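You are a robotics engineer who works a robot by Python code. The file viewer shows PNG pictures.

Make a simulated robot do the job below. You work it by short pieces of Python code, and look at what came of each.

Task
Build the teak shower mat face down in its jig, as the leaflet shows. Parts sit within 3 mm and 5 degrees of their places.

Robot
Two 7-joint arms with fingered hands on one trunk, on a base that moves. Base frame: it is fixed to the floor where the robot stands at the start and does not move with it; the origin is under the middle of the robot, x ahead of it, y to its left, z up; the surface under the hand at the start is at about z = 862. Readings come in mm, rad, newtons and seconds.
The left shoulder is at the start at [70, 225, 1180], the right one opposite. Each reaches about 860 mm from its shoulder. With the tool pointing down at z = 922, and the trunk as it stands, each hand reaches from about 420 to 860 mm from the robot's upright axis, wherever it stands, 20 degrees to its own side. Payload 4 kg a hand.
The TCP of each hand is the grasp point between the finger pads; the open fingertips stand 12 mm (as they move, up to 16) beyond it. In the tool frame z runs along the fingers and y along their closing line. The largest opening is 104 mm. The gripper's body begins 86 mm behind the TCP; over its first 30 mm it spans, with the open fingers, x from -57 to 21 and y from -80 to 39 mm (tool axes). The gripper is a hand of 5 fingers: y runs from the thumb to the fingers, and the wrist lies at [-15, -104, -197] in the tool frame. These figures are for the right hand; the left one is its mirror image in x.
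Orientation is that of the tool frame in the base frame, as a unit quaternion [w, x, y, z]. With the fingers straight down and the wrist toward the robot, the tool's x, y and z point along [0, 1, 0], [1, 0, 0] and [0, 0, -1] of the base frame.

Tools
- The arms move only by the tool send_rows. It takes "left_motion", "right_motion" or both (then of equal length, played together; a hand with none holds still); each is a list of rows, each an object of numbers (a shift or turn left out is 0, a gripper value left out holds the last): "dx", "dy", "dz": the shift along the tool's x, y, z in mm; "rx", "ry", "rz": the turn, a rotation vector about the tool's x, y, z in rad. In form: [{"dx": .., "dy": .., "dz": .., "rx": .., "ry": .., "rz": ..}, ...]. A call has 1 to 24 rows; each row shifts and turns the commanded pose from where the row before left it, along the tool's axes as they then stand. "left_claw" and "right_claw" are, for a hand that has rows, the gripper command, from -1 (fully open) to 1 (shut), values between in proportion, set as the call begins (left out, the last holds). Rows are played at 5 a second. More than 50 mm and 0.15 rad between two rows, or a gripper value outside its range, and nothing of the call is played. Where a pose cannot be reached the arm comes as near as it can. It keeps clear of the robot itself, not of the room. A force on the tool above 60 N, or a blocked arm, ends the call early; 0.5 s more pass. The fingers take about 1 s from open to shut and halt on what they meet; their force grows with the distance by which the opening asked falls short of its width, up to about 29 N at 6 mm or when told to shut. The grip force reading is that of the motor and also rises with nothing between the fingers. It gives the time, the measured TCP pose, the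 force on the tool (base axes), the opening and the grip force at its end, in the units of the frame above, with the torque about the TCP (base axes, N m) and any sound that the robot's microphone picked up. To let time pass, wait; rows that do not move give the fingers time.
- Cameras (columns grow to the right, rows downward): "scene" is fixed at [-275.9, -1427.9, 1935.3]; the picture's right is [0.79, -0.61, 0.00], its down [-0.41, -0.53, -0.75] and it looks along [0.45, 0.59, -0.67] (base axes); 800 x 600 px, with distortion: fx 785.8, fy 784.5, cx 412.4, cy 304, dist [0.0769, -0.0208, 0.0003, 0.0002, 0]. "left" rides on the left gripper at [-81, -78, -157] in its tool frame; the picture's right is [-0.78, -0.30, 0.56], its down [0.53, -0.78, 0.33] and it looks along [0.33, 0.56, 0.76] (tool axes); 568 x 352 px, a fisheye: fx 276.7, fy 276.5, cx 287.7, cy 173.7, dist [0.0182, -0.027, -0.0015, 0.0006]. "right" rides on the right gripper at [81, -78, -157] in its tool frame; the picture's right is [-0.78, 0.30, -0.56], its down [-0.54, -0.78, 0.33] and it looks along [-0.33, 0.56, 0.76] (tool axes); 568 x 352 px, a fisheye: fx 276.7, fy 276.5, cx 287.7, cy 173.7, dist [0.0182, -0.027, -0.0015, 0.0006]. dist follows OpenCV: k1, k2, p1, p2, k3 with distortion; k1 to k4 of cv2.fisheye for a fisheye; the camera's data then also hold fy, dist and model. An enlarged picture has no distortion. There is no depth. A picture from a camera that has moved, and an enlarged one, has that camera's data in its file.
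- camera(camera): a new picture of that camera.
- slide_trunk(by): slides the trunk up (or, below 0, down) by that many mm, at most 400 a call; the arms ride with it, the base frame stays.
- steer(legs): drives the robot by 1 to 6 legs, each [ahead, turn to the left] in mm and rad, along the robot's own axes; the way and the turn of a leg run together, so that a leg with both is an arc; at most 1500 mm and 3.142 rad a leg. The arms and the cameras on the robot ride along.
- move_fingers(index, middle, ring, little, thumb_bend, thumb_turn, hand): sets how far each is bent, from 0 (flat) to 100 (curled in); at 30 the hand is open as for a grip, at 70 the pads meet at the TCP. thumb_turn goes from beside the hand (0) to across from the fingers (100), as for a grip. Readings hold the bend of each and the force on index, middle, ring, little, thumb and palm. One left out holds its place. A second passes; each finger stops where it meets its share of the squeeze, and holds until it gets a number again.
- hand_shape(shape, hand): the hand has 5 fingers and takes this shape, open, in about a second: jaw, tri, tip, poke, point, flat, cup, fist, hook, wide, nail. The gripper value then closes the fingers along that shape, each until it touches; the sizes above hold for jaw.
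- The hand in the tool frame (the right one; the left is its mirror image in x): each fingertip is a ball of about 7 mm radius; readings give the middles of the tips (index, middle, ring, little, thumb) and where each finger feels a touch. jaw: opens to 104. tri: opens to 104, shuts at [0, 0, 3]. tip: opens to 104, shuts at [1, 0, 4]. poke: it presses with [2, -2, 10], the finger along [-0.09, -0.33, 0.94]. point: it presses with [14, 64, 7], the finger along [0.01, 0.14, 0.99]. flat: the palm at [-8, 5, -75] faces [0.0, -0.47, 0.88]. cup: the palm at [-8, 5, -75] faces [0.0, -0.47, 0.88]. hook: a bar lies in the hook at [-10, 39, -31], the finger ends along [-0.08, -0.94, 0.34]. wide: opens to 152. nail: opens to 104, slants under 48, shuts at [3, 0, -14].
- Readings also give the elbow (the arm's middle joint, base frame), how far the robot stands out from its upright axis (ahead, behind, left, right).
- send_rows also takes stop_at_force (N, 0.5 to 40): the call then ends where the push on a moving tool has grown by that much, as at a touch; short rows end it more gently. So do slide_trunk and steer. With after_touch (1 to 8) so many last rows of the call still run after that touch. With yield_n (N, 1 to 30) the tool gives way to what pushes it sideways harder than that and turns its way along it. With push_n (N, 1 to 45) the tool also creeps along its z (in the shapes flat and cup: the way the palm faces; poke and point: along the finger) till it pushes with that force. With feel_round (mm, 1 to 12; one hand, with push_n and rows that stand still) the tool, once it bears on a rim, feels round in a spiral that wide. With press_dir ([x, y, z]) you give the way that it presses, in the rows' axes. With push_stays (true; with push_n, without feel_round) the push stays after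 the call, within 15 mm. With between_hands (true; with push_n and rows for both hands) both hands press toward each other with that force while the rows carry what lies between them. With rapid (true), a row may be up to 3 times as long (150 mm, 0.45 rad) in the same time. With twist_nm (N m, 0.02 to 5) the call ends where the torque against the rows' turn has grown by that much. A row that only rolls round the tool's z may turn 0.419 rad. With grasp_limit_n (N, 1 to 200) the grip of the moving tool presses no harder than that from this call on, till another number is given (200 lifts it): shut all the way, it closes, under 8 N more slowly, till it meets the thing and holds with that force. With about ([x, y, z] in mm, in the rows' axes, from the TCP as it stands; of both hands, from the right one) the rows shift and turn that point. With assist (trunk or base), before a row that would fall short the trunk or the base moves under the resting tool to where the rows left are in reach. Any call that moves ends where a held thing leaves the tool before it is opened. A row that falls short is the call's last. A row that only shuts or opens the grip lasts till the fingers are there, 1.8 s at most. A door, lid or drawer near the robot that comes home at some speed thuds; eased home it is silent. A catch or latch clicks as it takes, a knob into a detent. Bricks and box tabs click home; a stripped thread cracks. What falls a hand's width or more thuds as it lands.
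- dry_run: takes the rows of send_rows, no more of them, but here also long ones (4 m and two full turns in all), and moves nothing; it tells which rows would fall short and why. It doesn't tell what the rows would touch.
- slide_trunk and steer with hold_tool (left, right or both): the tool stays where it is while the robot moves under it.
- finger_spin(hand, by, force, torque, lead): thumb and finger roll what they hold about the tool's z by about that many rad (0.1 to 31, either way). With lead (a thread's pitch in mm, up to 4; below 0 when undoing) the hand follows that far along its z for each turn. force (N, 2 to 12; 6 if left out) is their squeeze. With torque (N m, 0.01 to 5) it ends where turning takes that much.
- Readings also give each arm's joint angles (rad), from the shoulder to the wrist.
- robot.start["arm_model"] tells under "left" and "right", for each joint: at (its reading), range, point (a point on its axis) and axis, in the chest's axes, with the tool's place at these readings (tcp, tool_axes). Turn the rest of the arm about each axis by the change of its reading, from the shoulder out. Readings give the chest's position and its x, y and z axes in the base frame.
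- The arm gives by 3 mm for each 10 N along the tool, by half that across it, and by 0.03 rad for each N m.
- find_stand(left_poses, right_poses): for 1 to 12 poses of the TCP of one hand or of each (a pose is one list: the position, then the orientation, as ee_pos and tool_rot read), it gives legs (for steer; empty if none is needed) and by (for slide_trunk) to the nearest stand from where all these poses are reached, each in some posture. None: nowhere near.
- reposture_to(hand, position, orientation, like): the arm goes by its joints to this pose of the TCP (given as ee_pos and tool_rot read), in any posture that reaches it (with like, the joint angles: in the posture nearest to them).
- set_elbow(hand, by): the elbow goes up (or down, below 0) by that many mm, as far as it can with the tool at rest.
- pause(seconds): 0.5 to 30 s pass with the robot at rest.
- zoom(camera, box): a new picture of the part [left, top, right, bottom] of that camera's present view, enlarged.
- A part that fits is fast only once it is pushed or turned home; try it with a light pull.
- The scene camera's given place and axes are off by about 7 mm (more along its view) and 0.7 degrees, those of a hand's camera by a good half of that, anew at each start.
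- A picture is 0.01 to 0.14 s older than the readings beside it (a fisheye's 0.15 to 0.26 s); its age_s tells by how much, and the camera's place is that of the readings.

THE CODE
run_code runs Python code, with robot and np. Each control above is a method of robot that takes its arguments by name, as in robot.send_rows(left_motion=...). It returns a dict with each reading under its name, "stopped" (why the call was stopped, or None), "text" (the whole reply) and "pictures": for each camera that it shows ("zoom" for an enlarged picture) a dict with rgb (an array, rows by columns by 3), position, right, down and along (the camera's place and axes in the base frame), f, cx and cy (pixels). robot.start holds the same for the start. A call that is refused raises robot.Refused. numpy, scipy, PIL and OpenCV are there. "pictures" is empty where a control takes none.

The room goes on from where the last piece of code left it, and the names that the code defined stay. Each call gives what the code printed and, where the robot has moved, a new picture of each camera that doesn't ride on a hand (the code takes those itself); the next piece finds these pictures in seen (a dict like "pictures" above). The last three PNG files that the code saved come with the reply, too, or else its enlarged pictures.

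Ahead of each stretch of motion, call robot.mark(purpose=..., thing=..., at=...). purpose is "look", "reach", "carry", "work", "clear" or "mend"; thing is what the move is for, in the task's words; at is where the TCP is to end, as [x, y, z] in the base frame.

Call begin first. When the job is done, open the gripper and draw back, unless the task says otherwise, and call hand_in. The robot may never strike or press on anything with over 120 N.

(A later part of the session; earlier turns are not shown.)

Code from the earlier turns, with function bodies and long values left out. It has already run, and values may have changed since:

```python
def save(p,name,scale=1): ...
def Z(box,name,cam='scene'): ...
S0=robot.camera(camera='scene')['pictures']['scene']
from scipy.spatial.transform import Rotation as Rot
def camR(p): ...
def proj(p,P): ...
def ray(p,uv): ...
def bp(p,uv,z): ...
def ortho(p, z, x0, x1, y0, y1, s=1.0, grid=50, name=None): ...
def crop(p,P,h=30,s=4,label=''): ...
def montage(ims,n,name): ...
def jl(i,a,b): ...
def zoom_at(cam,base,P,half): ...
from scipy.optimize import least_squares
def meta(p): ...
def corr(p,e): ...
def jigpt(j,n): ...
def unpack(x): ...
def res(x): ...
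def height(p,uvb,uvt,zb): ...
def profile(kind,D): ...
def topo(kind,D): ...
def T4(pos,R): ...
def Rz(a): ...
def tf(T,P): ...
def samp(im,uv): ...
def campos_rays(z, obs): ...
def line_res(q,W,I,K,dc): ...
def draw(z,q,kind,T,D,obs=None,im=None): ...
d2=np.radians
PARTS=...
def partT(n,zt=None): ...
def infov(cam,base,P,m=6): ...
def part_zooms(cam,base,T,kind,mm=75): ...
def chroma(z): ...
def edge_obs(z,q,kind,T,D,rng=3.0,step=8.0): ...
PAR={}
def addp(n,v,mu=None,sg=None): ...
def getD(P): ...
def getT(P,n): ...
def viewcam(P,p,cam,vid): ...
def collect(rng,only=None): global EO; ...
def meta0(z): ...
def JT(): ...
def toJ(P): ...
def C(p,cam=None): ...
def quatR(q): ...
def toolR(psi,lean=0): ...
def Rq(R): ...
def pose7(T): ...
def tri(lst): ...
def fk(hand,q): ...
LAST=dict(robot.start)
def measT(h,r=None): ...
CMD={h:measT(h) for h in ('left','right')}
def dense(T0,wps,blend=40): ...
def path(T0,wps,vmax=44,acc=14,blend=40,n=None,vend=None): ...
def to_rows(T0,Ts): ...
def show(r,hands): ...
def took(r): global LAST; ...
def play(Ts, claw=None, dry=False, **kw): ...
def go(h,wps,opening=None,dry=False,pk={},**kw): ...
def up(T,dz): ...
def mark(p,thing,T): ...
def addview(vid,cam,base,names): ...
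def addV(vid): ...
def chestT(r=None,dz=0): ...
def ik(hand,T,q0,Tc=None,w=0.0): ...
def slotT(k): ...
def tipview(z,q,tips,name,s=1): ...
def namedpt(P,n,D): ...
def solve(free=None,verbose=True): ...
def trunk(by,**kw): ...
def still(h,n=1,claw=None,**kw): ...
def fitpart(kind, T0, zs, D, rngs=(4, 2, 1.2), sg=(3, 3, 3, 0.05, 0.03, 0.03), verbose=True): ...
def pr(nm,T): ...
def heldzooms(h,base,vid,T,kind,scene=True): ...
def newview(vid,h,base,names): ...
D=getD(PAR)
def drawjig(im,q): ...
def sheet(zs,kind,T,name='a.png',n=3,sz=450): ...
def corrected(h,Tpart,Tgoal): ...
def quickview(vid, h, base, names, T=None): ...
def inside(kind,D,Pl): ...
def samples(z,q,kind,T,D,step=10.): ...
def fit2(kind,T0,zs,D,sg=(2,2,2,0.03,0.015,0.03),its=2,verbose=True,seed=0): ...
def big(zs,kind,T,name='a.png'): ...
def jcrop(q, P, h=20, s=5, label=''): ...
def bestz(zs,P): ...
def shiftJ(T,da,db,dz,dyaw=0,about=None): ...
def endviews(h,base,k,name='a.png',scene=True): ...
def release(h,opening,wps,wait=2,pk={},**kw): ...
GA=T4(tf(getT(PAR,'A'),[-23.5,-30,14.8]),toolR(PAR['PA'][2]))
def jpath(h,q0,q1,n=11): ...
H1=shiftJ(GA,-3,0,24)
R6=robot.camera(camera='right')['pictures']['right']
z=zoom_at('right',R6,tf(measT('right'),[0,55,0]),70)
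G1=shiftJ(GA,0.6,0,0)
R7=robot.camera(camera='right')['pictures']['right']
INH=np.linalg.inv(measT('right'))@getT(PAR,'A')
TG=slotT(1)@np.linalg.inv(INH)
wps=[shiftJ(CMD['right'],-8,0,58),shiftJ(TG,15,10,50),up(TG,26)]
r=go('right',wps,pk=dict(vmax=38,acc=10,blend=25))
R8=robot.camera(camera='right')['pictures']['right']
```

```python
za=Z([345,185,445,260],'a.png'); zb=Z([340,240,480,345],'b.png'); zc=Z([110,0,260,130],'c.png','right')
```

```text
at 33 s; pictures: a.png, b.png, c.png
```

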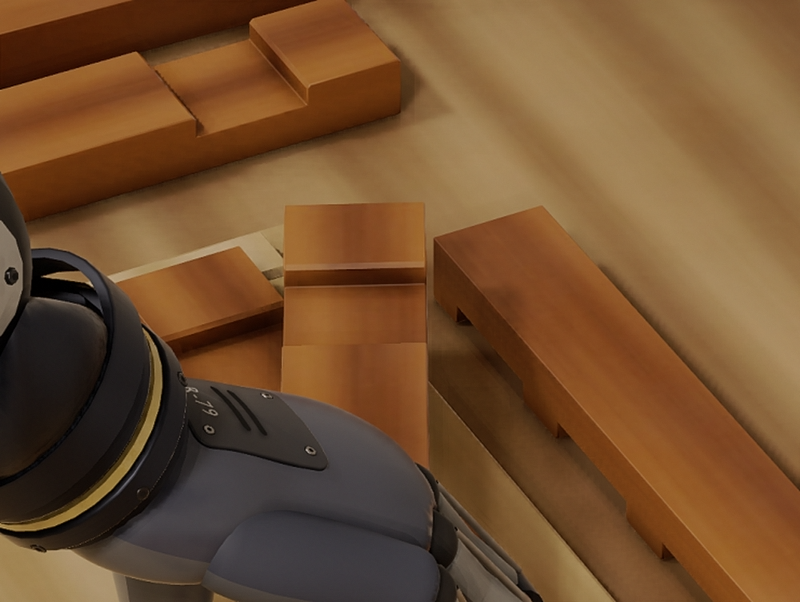

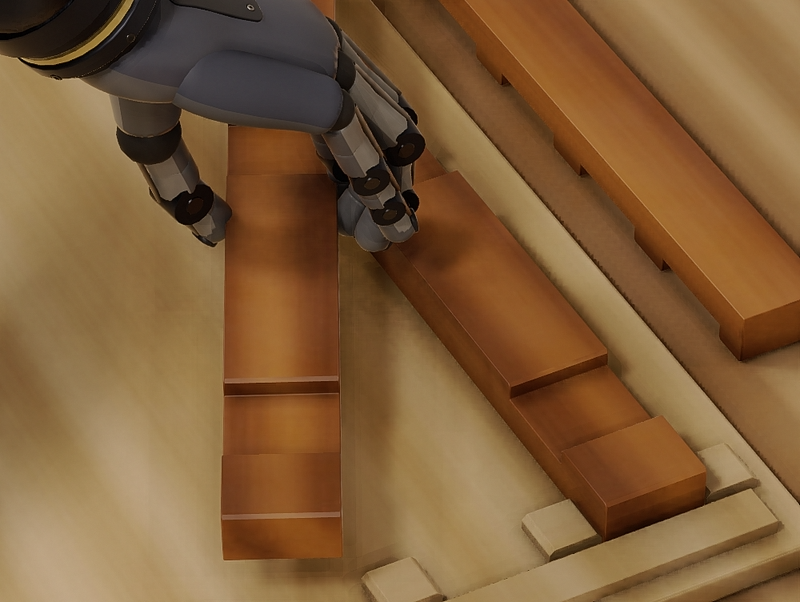

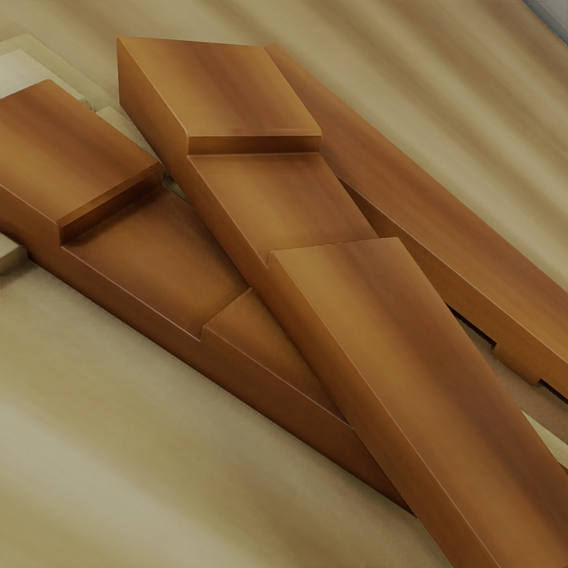

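```python
def pnp(T0,obs):
    mk=lambda x:T0@T4(x[:3],Rot.from_rotvec(x[3:]).as_matrix())
    def rs(x): return np.concatenate([np.cross(tf(mk(x),P)-q['position'],ray(q,uv)[0]) for q,P,uv in obs])
    s=least_squares(rs,np.zeros(6)); print('pnp rms',np.sqrt((s.fun**2).mean())); return mk(s.x)
w,L,H=19.75,199.3,19
qa,qb,qc=C(za),C(zb),C(zc,'right')
Th=pnp(up(slotT(1),25)@T4([0,0,0],Rz(-0.4)),[(qa,[-w,L-1.5,H],(286,206)),(qa,[w,L-1.5,H],(424,203)),(qc,[-w,L-1.5,H],(118,38)),(qc,[w,L-1.5,H],(266,46)),(qc,[-w,L,0],(120,103)),(qb,[-w,-L,H-1.5],(222,518)),(qb,[w,-L,H-1.5],(341,515)),(qb,[-w,-L,0],(224,560)),(qb,[w,-L,0],(342,557))])
TJ=np.linalg.inv(JT())@Th; pr('slat in J',TJ)
for l in (L,150,100,50,0,-L): print(l,np.round(tf(TJ,[[-w,l,0],[w,l,0]]),1).tolist())
print('tips',toJ(tf(measT('right'),np.array(LAST['right_fingertips']))))
zM=[(z,C(z)) for z in part_zooms('scene',S0,getT(PAR,'M'),'rail')]
TM=fitpart('rail',getT(PAR,'M'),zM,D,rngs=(2,1.2),sg=(3,3,0.01,0.001,0.001,0.03))
```

```text
pnp rms 0.4082906405228233
slat in J [80.45  0.81 22.07] rot deg [ -1.51  -1.59 -26.61]
199.3 [[152.1, 187.8, 17.6], [187.4, 170.1, 18.9]]
150 [[130.0, 143.7, 18.6], [165.3, 126.0, 19.9]]
100 [[107.6, 99.0, 19.5], [142.9, 81.3, 20.8]]
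50 [[85.2, 54.3, 20.5], [120.5, 36.7, 21.8]]
0 [[62.8, 9.6, 21.4], [98.1, -8.0, 22.7]]
-199.3 [[-26.5, -168.5, 25.2], [8.8, -186.1, 26.5]]
tips [[ 92.774 -28.108  35.529]
 [ 85.755 -43.457  36.592]
 [ 84.53  -57.946  39.396]
 [ 87.711 -73.157  54.532]
 [ 39.279 -24.317  38.343]]
fit n 126 med 0.11 x [-0.077 -0.275  0.     0.     0.    -0.001] sd [0.089 0.251 0.01  0.001 0.001 0.001]
at 33 s; pictures: 228_zoom.png, 229_zoom.png, 230_zoom.png
```

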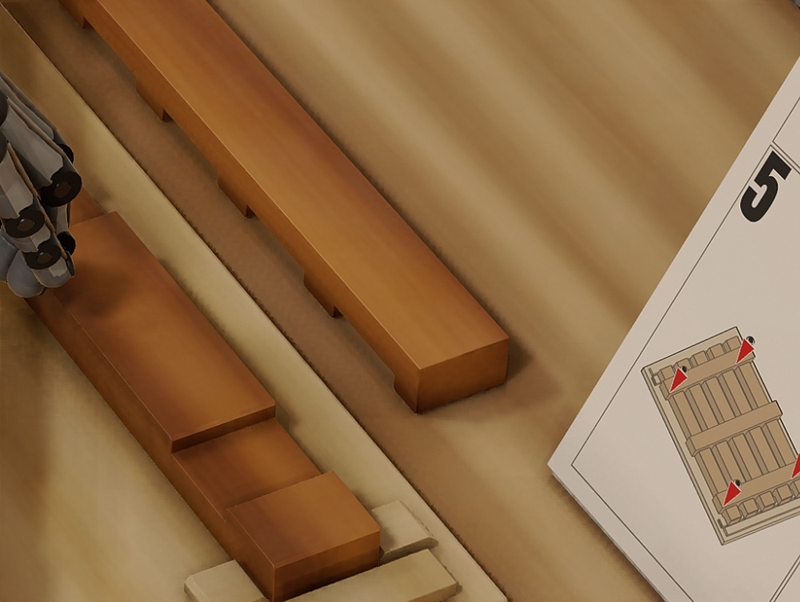

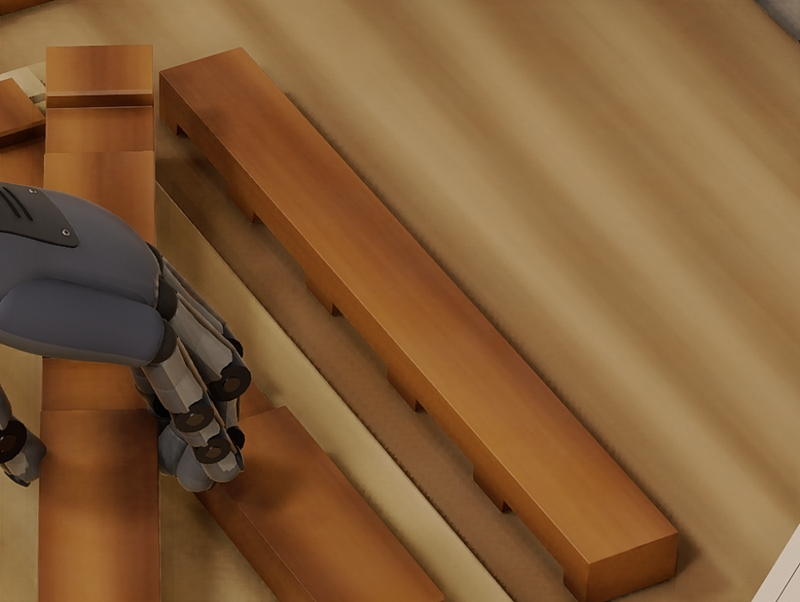

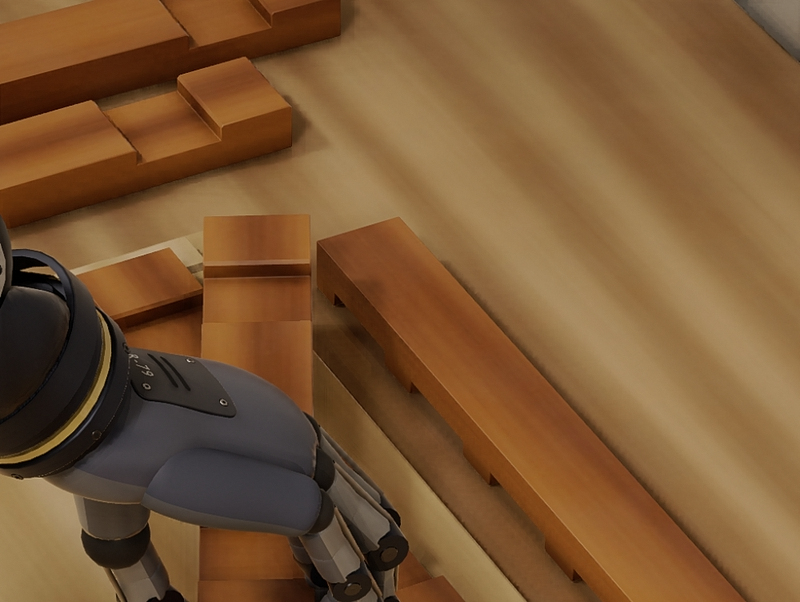

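```python
def aboutT(T,p,rv): return T@T4(np.array(p,float),np.eye(3))@T4([0,0,0],Rot.from_rotvec(rv).as_matrix())@T4(-np.array(p,float),np.eye(3))
piv=[-2,22,0]
T1=aboutT(CMD['right'],piv,[0,0,d2(23)])
T2=up(aboutT(T1,piv,[0,d2(6),0]),22)
Ts=path(CMD['right'],[T1],n=5)+path(T1,[T2],n=4)
play({'right':Ts},dry=True)
mark('mend','slat',T2)
r=play({'right':Ts}); print(r['right_fingertips'],r['right_elbow']);print([l for l in r['text'].split('\n') if 'touch' in l])
R9=robot.camera(camera='right')['pictures']['right']; save(R9,'a.png',2)
za=Z([320,180,480,345],'b.png')
```

```text
every row is in reach
right fingertips at the last pose, as now bent (base frame): [[470.0, -441.0, 921.0], [455.0, -449.0, 920.0], [447.0, -462.0, 923.0], [441.0, -478.0, 935.0], [426.0, -410.0, 925.0]]
Traceback (most recent call last):
  File "code41", line 9, in <module>
    r=play({'right':Ts}); print(r['right_fingertips'],r['right_elbow']);print([l for l in r['text'].split('\n') if 'touch' in l])
  File "code20", line 44, in play
    r=robot.send_rows(**a,**kw); took(r)
Refused: row 3 steps farther than a row can; nothing moved
at 33 s; pictures: scene
```

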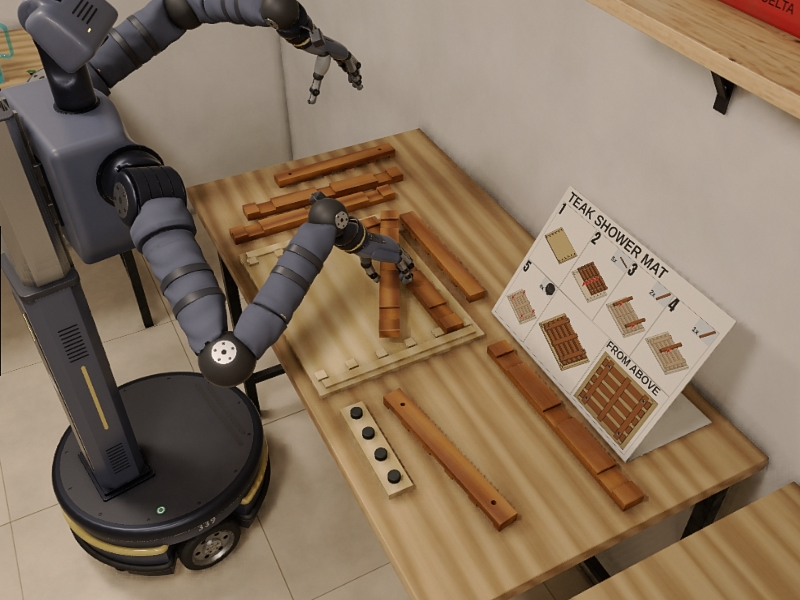

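```python
Ts=path(CMD['right'],[T1],n=7,vmax=25)+path(T1,[T2],n=4)
r=play({'right':Ts}); print(r['right_fingertips'],r['right_elbow']);print([l for l in r['text'].split('\n') if 'touch' in l])
R9=robot.camera(camera='right')['pictures']['right']; save(R9,'a.png',2)
za=Z([320,180,480,345],'b.png')
```

```text
right t 35.1 pos [424.1, -417.2, 923.8] J [ 42.5 -22.4  61.9] off [-0.1 -1.  -1.4] [ 0.001  0.008 -0.002] F [-0.5, -0.6, -1.6] M [0.01, 0.06, -0.02] open 47.2 grip 29.1 ff [9.7, 8.6, 0.6, 0.0, 19.4, 0.1]
  >> ["right joints allow a turn about the tool's z of: [0.698, -4.014]"]
[[7.9, 48.4, 6.3], [-8.8, 45.3, 4.4], [-27.5, 45.3, 0.3], [-42.2, 46.6, -14.2], [-2.7, -3.6, 1.6]] [68.9, -519.3, 987.3]
['right_touch: [[7.8, 42.5, 0.4], [-8.5, 39.9, 4.3], [-27.0, 39.1, 0.1], -, [-3.8, 1.6, 1.2]]']
at 35 s; pictures: scene, a.png, b.png
```

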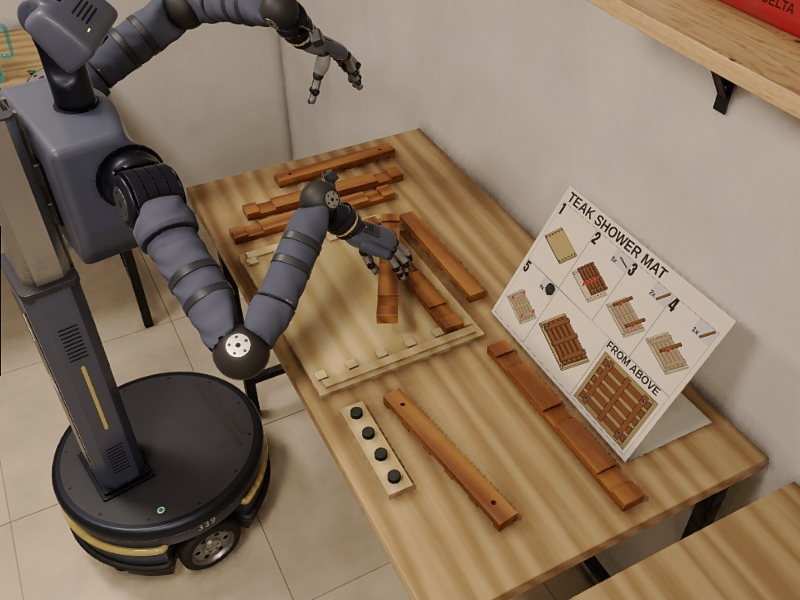

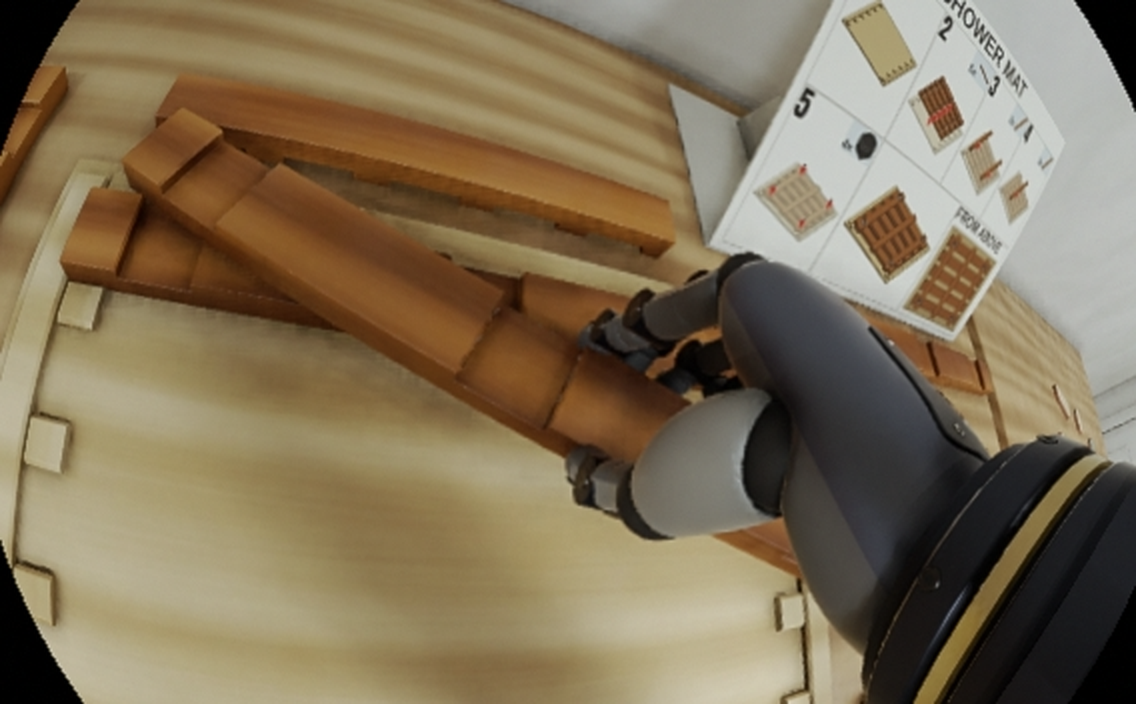

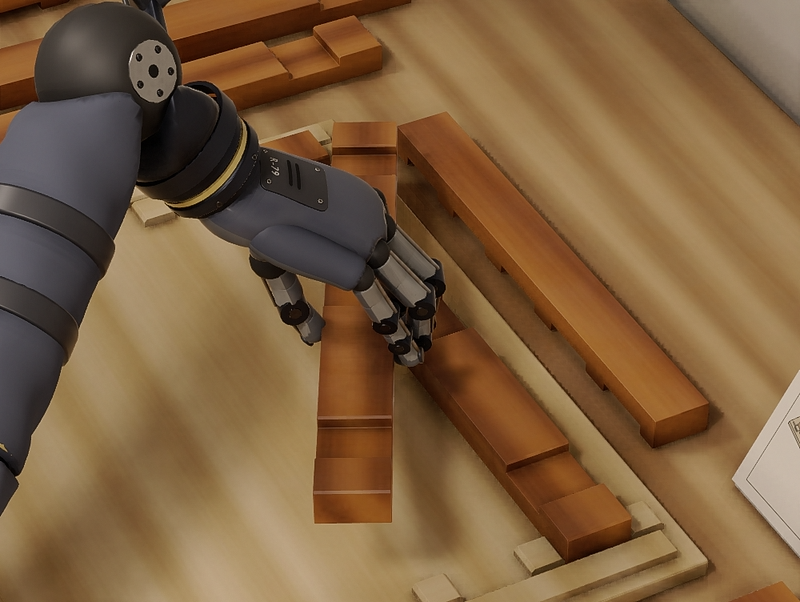

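```python
quickview('right9','right',R9,['M'])
qa=C(za); q9=viewcam(PAR,dict(R9,cam='right'),'right','right9')
Th=pnp(Th,[(qa,[-w,L-1.5,H],(334,122)),(qa,[w,L-1.5,H],(396,122)),(qa,[-w,-L,H-1.5],(313,493)),(qa,[w,-L,H-1.5],(391,493)),(qa,[-w,-L,0],(314,522)),(qa,[w,-L,0],(392,522)),
 (q9,[-w,L-1.5,H],(123/2,159/2)),(q9,[w,L-1.5,H],(183/2,108/2)),(q9,[-w,19.7,H],(457/2,376/2))])
zs=heldzooms('right',R9,'right9',Th,'slat')
DD=dict(D); DD.update(sW=39.6,sN=36.4,sP=150.,sL=398.6,sH=19.,sD=7.2)
Th=fit2('slat',Th,zs,DD,sg=(2,2,2,0.02,0.05,0.02))
TJ=np.linalg.inv(JT())@Th; pr('slat in J',TJ)
for l in (L,150,100,50,0,-L): print(l,np.round(tf(TJ,[[-w,l,0],[w,l,0]]),1).tolist())
FL=np.array([[0,1,0],[1,0,0],[0,0,-1.]])
def inhand(h,Th): Tm=measT(h); return np.linalg.inv(T4(Tm[:3,3],Tm[:3,:3]@FL))@Th
pr('in hand',inhand('right',Th))
sheet(zs,'slat',Th,n=4,sz=400)
```

```text
right9 [ 0.689 -0.593  0.32  -0.001 -0.001  0.001] prior [0.525 0.481 0.285]
pnp rms 0.4789537695118886
fit2 n 470 score 0.38 x [ 0.051  1.102 -0.311  0.002  0.011 -0.001]
slat in J [76.88 -3.25 40.52] rot deg [ -7.41   1.6  -27.43]
199.3 [[150.5, 181.2, 14.4], [185.6, 162.9, 14.6]]
150 [[128.0, 137.8, 20.9], [163.0, 119.6, 21.0]]
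100 [[105.1, 93.8, 27.4], [140.2, 75.6, 27.5]]
50 [[82.2, 49.8, 33.9], [117.3, 31.6, 34.1]]
0 [[59.4, 5.9, 40.5], [94.4, -12.4, 40.6]]
-199.3 [[-31.8, -169.4, 66.5], [3.2, -187.6, 66.6]]
in hand [ 24.39  28.6  -24.32] rot deg [-13.36  -0.31  -4.73]
at 35 s; pictures: a.png
```

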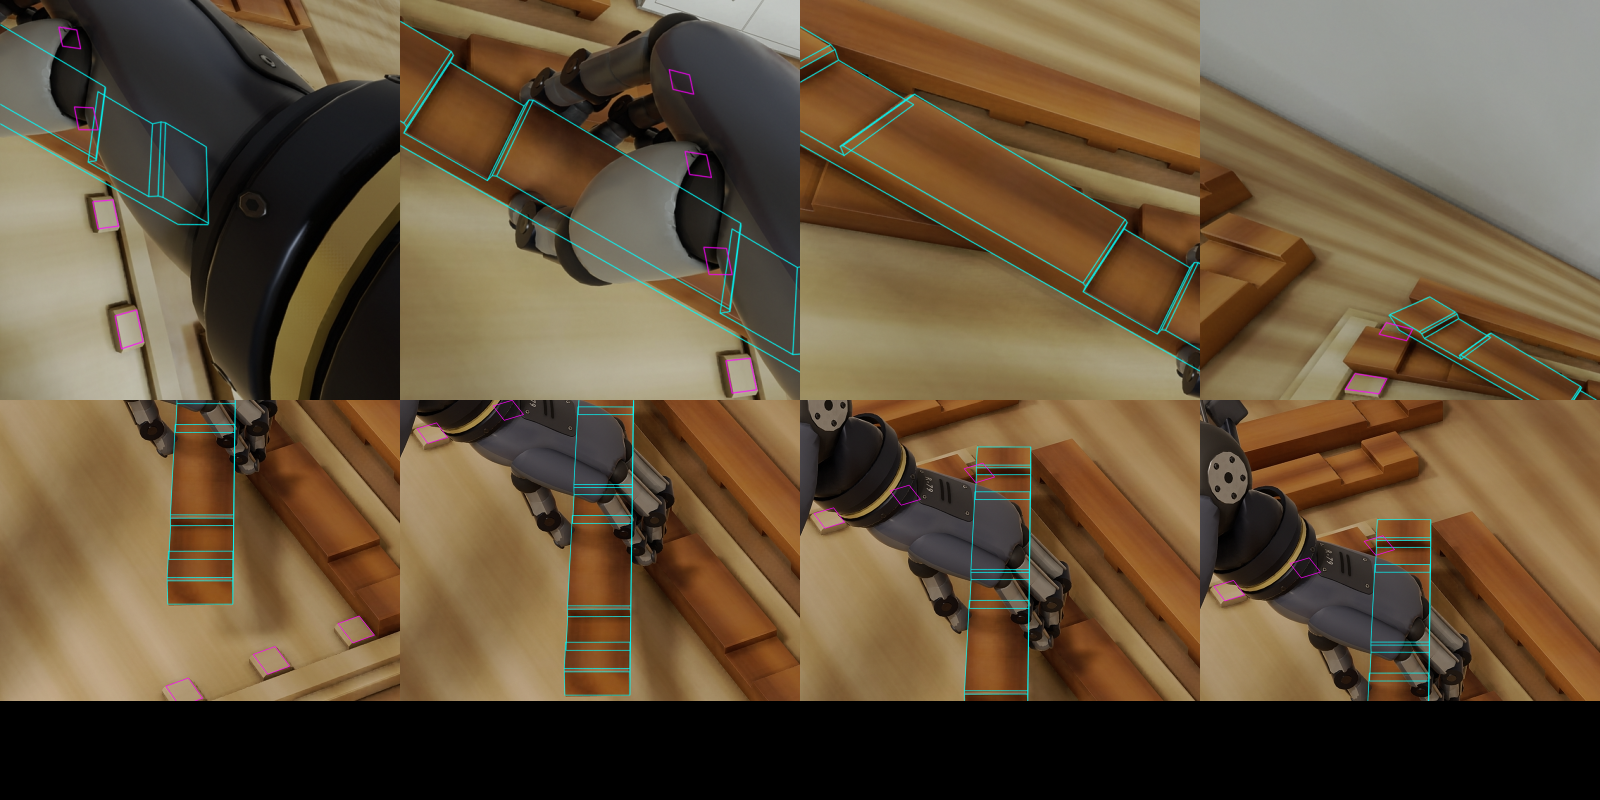

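```python
Gw=tf(Th,[0,-29,13]); GJ=toJ(Gw); print(GJ)
T1=shiftJ(CMD['right'],1.0,1.0,30.5-GJ[2])
G1=Gw+JT()[:3,:3]@[1.0,1.0,30.5-GJ[2]]
T2=shiftJ(T1,61.85-GJ[0]-1.0,-29.5-GJ[1]-1.0,0,d2(27.4),about=G1)
r=go('right',[T1],pk=dict(n=5),stop_at_force=6); print([l for l in r['text'].split('\n') if 'touch' in l])
R10=robot.camera(camera='right')['pictures']['right']
zc=zoom_at('right',R10,tf(JT(),[150,160,25]),60); save(zc,'a.png')
za=Z([320,180,480,345],'b.png')
```

```text
[ 64.353 -27.223  57.2  ]
right t 36.9 pos [425.5, -415.8, 898.5] J [ 43.6 -20.8  36.6] off [ 0.2 -0.4 -0. ] [-0.003 -0.001 -0.   ] F [-1.4, -0.7, 0.2] M [0.01, -0.05, 0.01] open 46.7 grip 28.6 ff [13.2, 6.7, 0.0, 0.0, 19.6, 0.0]
  >> ["right joints allow a turn about the tool's z of: [1.745, -4.014]"]
['right_touch: [[6.5, 41.7, 0.8], [-10.2, 38.5, 3.1], -, -, [-0.2, -0.7, 2.4]]']
at 37 s; pictures: scene, a.png, b.png
```

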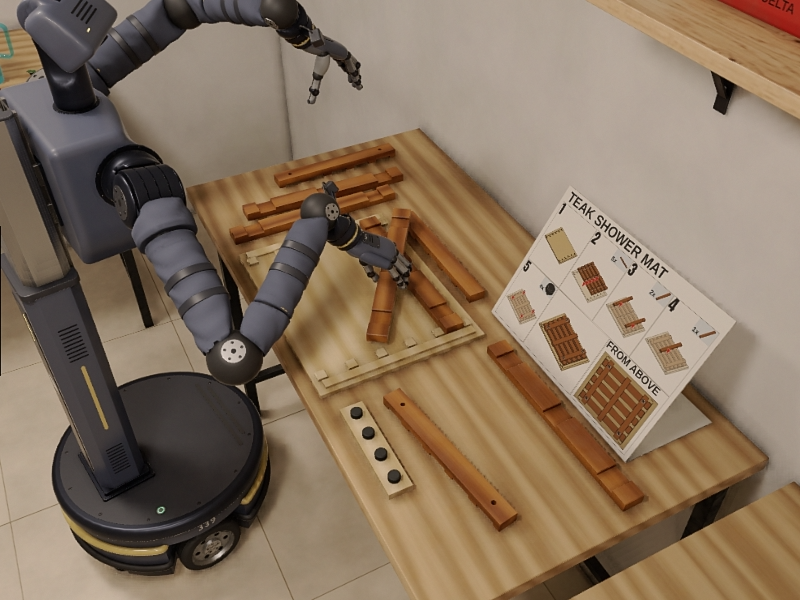

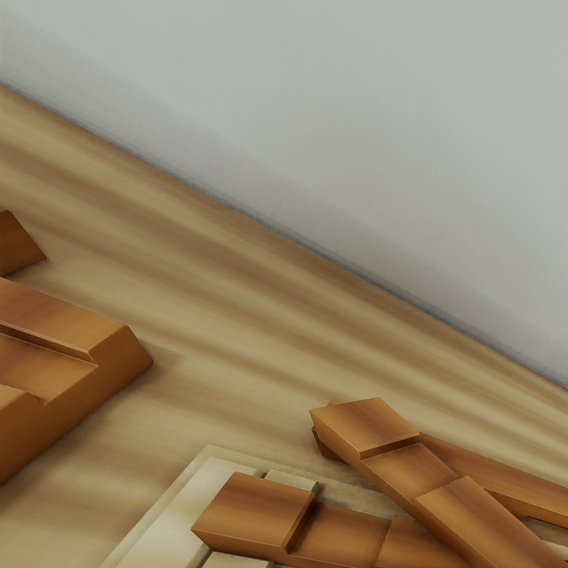

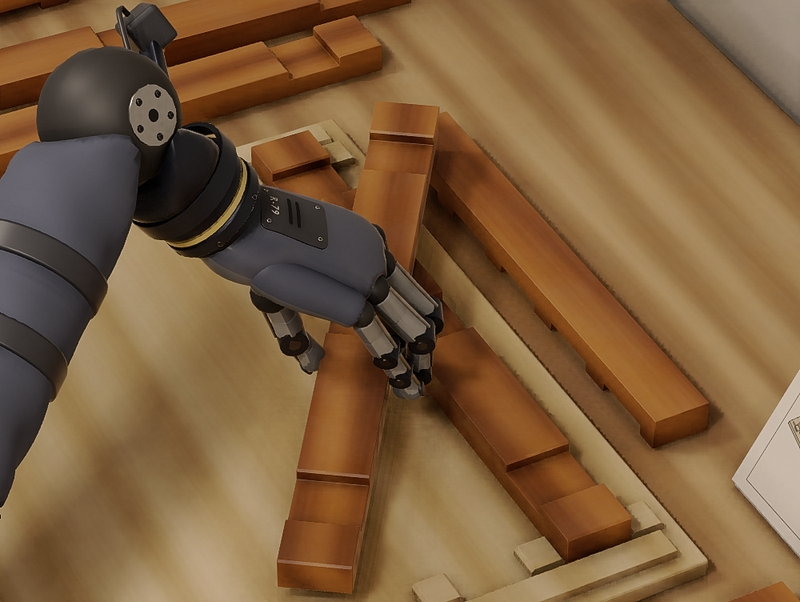

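```python
quickview('right10','right',R10,['M'])
qa=C(za); q9=viewcam(PAR,zc,'right','right10')
Th=pnp(Th,[(qa,[-w,L-1.5,H],(374,102)),(qa,[w,L-1.5,H],(440,106)),(qa,[-w,-L,H-1.5],(277,561)),(qa,[w,-L,H-1.5],(353,568)),(qa,[-w,-L,0],(278,587)),(qa,[w,-L,0],(354,594)),
 (q9,[-w,L-1.5,H],(309,409)),(q9,[w,L-1.5,H],(379,397))])
zs=heldzooms('right',R10,'right10',Th,'slat')
Th=fit2('slat',Th,zs,DD,sg=(2,2,2,0.02,0.05,0.02))
TJ=np.linalg.inv(JT())@Th; pr('slat in J',TJ)
for l in (L,150,100,50,0,-L): print(l,np.round(tf(TJ,[[-w,l,0],[w,l,0]]),1).tolist())
pr('in hand',inhand('right',Th)); print(toJ(tf(measT('right'),np.array(LAST['right_fingertips']))),LAST['right_fingertips'],LAST['right_bend'])
sheet(zs,'slat',Th,n=4,sz=400)
```

```text
right10 [ 0.168 -1.34  -0.359 -0.001 -0.     0.   ] prior [0.082 0.106 0.01 ]
pnp rms 0.47704861074302346
fit2 n 535 score 0.31 x [ 0.035  0.138  0.668 -0.     0.    -0.001]
slat in J [82.47  0.45 19.48] rot deg [  1.9   -0.29 -34.22]
199.3 [[178.2, 176.2, 26.1], [210.8, 154.0, 25.9]]
150 [[150.5, 135.5, 24.5], [183.1, 113.3, 24.3]]
100 [[122.4, 94.2, 22.9], [155.0, 72.0, 22.7]]
50 [[94.2, 52.9, 21.2], [126.9, 30.7, 21.0]]
0 [[66.1, 11.6, 19.6], [98.8, -10.7, 19.4]]
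-199.3 [[-45.9, -153.1, 13.1], [-13.3, -175.3, 12.9]]
in hand [ 27.54  32.56 -20.75] rot deg [ -4.06  -0.11 -11.58]
[[ 89.94  -32.465  31.093]
 [ 78.915 -46.658  31.569]
 [ 73.209 -63.661  33.439]
 [ 69.832 -78.772  46.654]
 [ 39.061 -17.467  34.948]] [[6.4, 47.2, 6.5], [-10.8, 42.5, 4.2], [-28.4, 43.8, 0.5], [-42.2, 46.6, -14.2], [1.1, -5.5, 1.7]] [36.0, 43.0, 42.0, 41.0, 73.0, 100.0]
at 37 s; pictures: a.png
```

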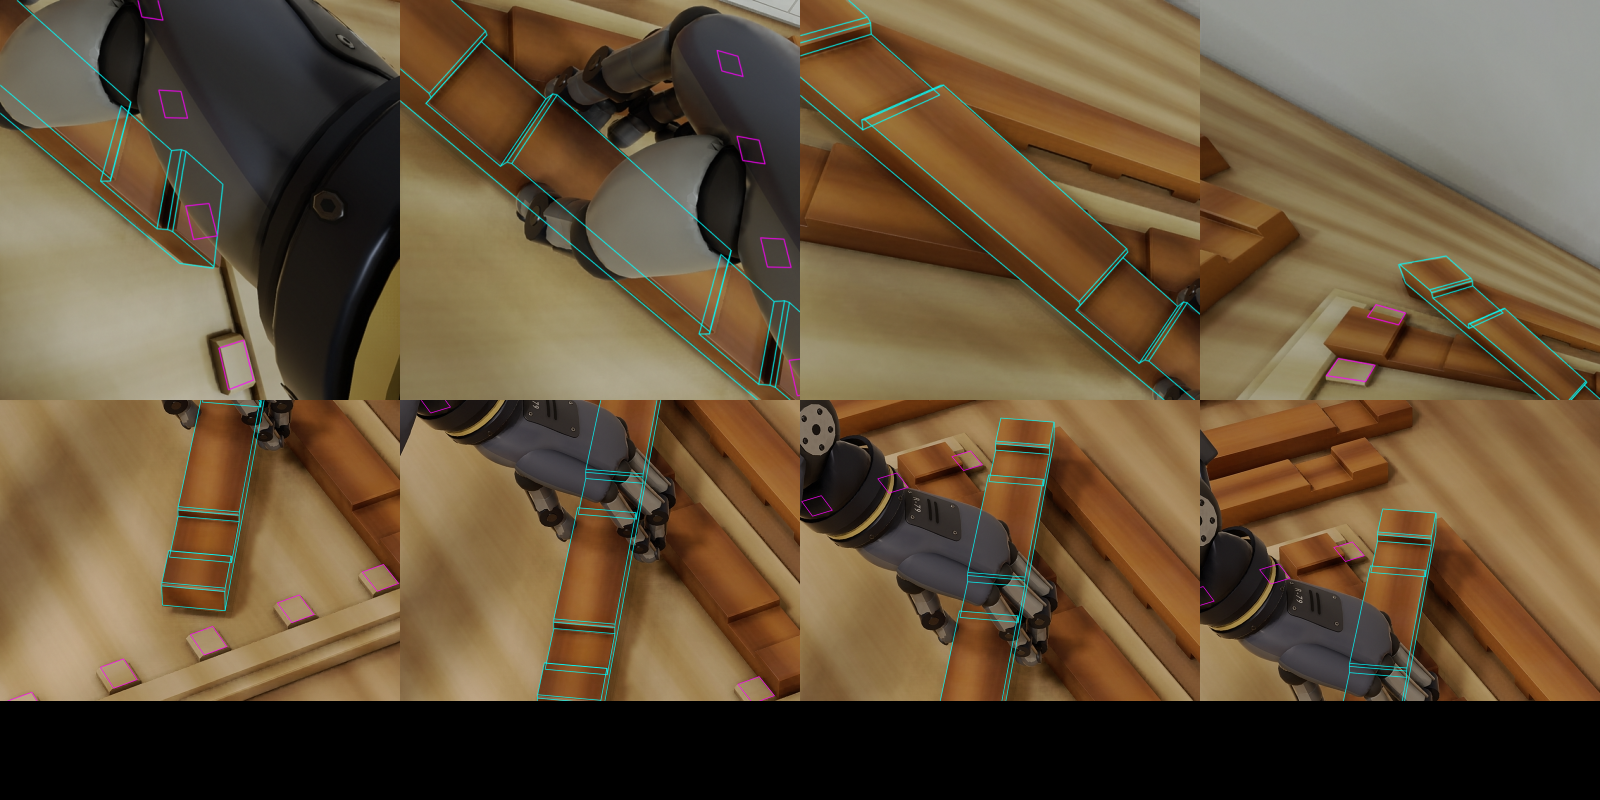

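```python
Gw=tf(Th,[0,-29,13]); GJ=toJ(Gw); print(GJ)
T2=shiftJ(CMD['right'],61.85-GJ[0],-29.3-GJ[1],0,d2(34.2),about=Gw)
mark('carry','slat',T2)
Ts=[]
for s in (1-np.cos(np.linspace(0,np.pi,13)[1:]))/2:
    Ts.append(shiftJ(CMD['right'],s*(61.85-GJ[0]),s*(-29.3-GJ[1]),0,s*d2(34.2),about=Gw))
Tp=Ts[-1]@np.linalg.inv(CMD['right'])@Th
r=play({'right':Ts}); print([l for l in r['text'].split('\n') if 'touch' in l],r['right_elbow'])
R11=robot.camera(camera='right')['pictures']['right']; save(R11,'a.png',2)
za=Z([320,180,480,360],'b.png')
```

```text
[ 65.974 -23.902  31.527]
right t 40.2 pos [421.0, -433.7, 898.4] J [ 42.1 -39.1  36.5] off [ 0.9 -0.2 -0.1] [0.001 0.001 0.   ] F [0.4, -0.3, -1.4] M [-0.02, 0.01, -0.02] open 47.4 grip 29.2 ff [8.0, 8.9, 0.0, 0.0, 17.3, 0.0]
  >> ["right joints allow a turn about the tool's z of: [1.396, -3.316]"]
['right_touch: [[6.9, 43.1, 1.5], [-10.3, 40.5, 4.0], -, -, [-0.2, 0.6, 0.9]]'] [30.4, -513.1, 974.0]
at 40 s; pictures: scene, a.png, b.png
```

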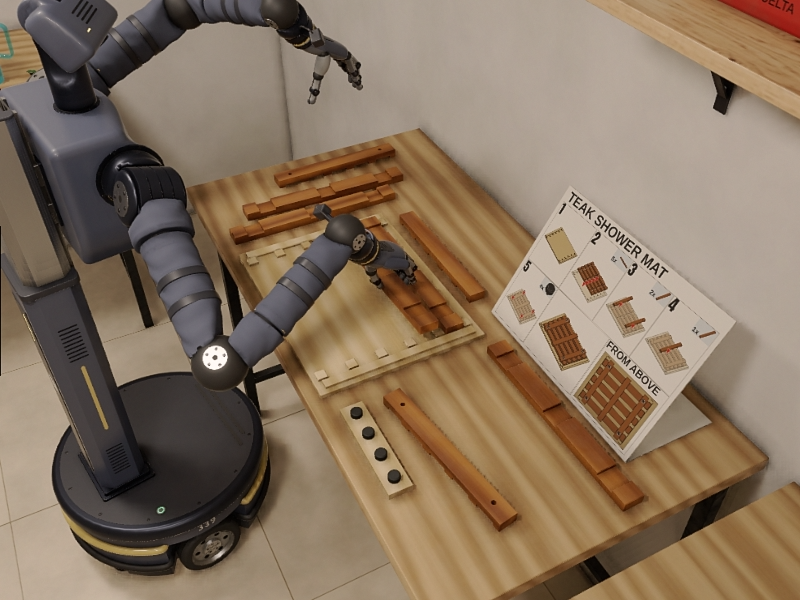

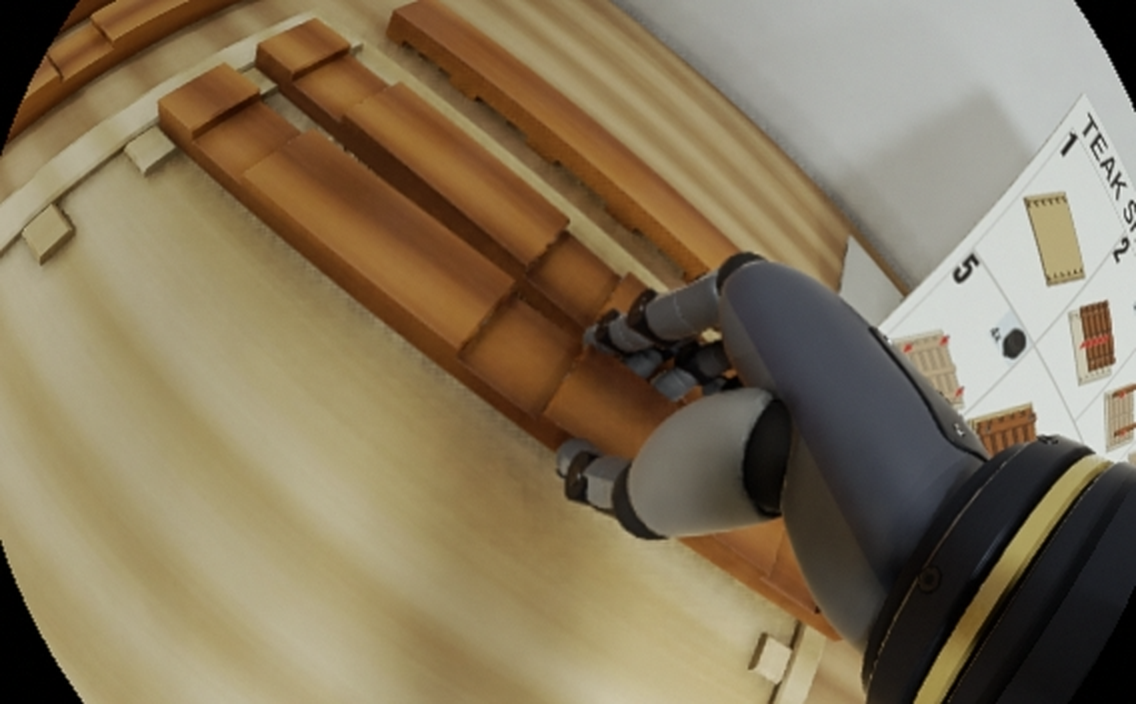

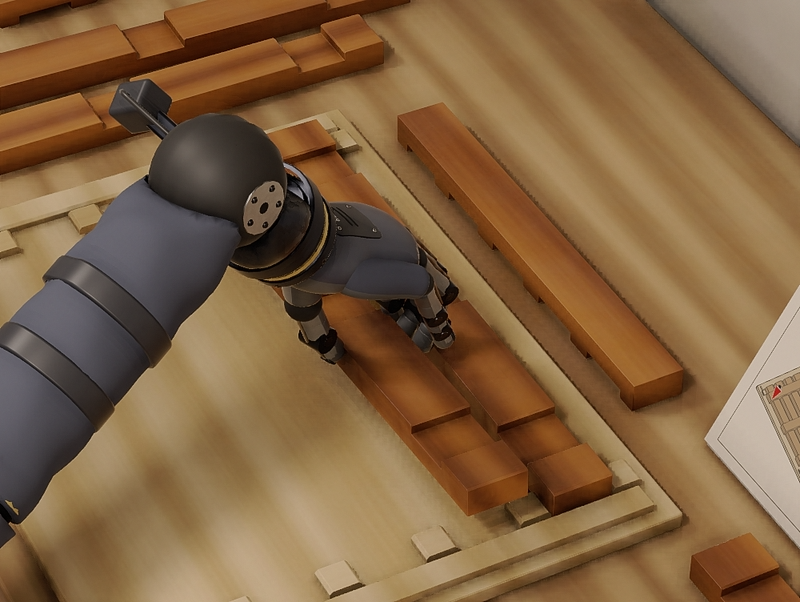

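```python
def getT(P,n):
    if n[0]=='S': return T4([P['jig'][0],P['jig'][1],P['jig'][3]-5],Rz(P['jig'][2]))@T4([int(n[1:])*P['jig'][4],0,0],np.eye(3))
    x,y,a=P['P'+n]; return T4([x,y,P['ZT'][0]],Rz(a))
for k in range(-2,3): PARTS['S%d'%k]=['slat']
quickview('right11','right',R11,['M'])
T0=up(slotT(1),16)@T4([0,0,0],Rot.from_rotvec([-0.07,0,0]).as_matrix())
zs=heldzooms('right',R11,'right11',T0,'slat')
Th=fit2('slat',T0,zs,DD,sg=(2.5,2.5,2.5,0.02,0.04,0.02),its=3)
TS=np.linalg.inv(slotT(1))@Th; pr('slat in slot',TS)
for l in (L,0,-L): print(l,np.round(tf(TS,[[-w,l,0],[w,l,0]]),1).tolist())
pr('in hand',inhand('right',Th))
big([zs[0],zs[1],zs[3],zs[4]],'slat',Th)
```

```text
right11 [ 0.893 -0.192  0.766  0.    -0.     0.   ] prior [0.746 0.08  0.26 ]
fit2 n 480 score 0.31 x [-0.016 -1.949 -0.393 -0.002  0.006  0.01 ]
slat in slot [-0.02 -1.97 15.74] rot deg [-4.13  0.34  0.55]
199.3 [[-21.7, 196.6, 1.5], [17.8, 197.0, 1.3]]
0 [[-19.8, -2.2, 15.9], [19.7, -1.8, 15.6]]
-199.3 [[-17.8, -200.9, 30.2], [21.7, -200.6, 30.0]]
in hand [ 26.7   30.07 -24.13] rot deg [-10.17   0.37 -11.07]
at 40 s; pictures: a.png
```

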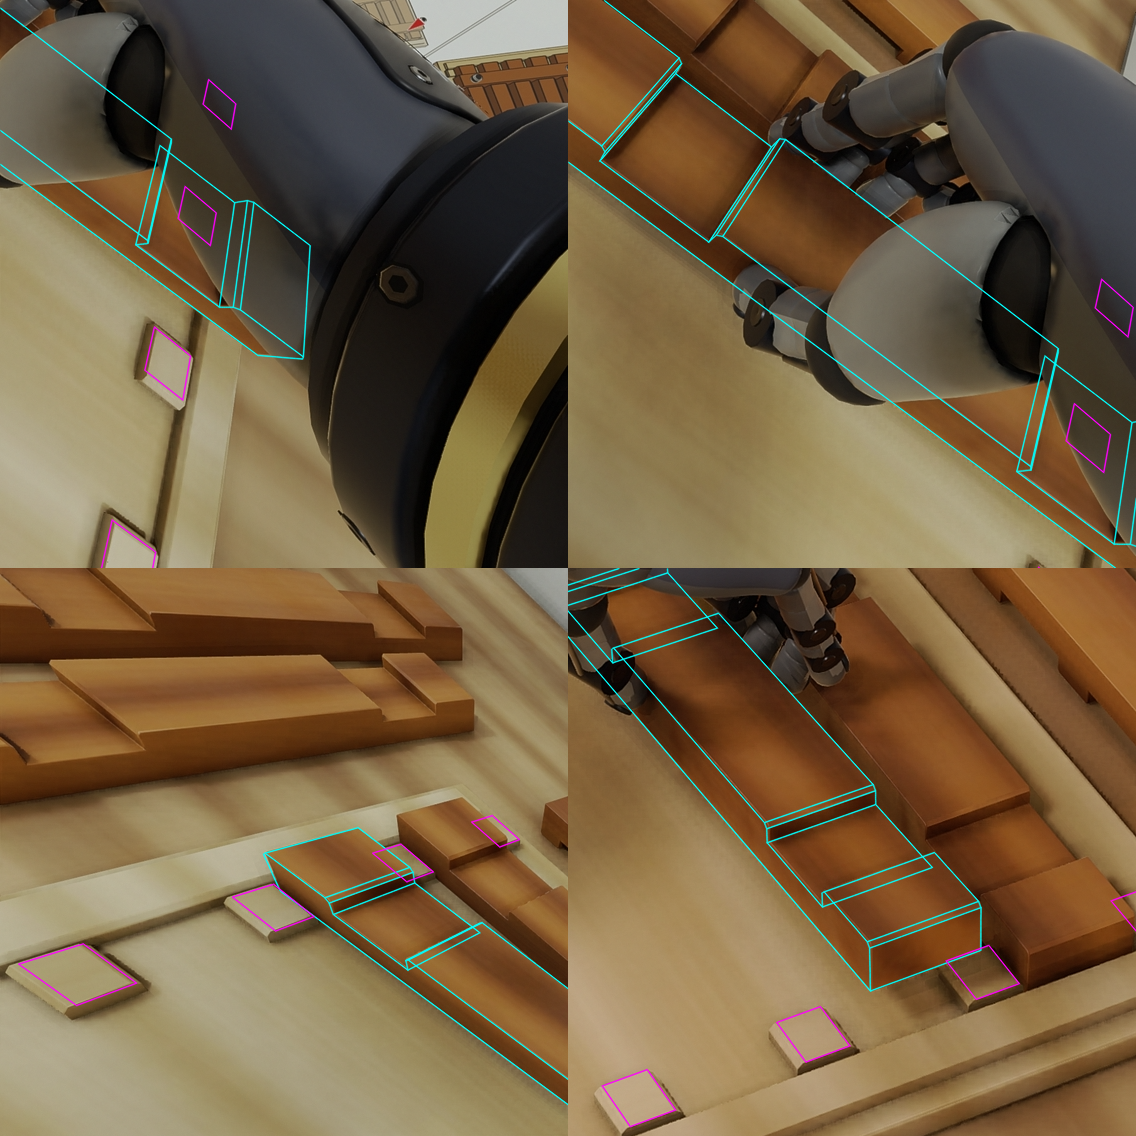

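```python
Gw=tf(Th,[0,-29,13]); Gs=tf(np.linalg.inv(slotT(1)),Gw); print(Gs)
T1=shiftJ(CMD['right'],-Gs[0],-29-Gs[1],-5,d2(-0.55),about=Gw); rem=Gs[2]-13-5
Ts=[T1]+[up(T1,-d) for d in np.linspace(0,rem+3,5)[1:]]
r=play({'right':Ts},stop_at_force=5); print([l for l in r['text'].split('\n') if 'touch' in l])
R12=robot.camera(camera='right')['pictures']['right']
endviews('right',R12,1)
```

```text
[  0.342 -29.957  30.8  ]
right t 42.0 pos [419.6, -432.3, 881.9] J [ 40.5 -38.   20. ] off [-0.2 -0.1  4.2] [-0.002 -0.007 -0.006] F [-0.6, 0.4, -1.1] M [0.01, 0.01, -0.06] open 47.7 grip 29.1 ff [8.6, 8.2, 0.0, 0.0, 17.9, 0.0]
STOPPED: stopped in row 5 (right hand): the force on the tool changed by as much as was asked; the commanded pose now lies on the row's line, as far along as the tool got
  >> ["right joints allow a turn about the tool's z of: [2.443, -3.316]", "stopped in row 5 (right hand): the force on the tool changed by as much as was asked; the commanded pose now lies on the row's line, as far along as the tool got"]
['right_touch: [[6.9, 42.6, 0.0], [-8.7, 40.0, 4.1], -, -, [0.0, 0.3, 1.6]]']
at 42 s; pictures: scene, a.png
```

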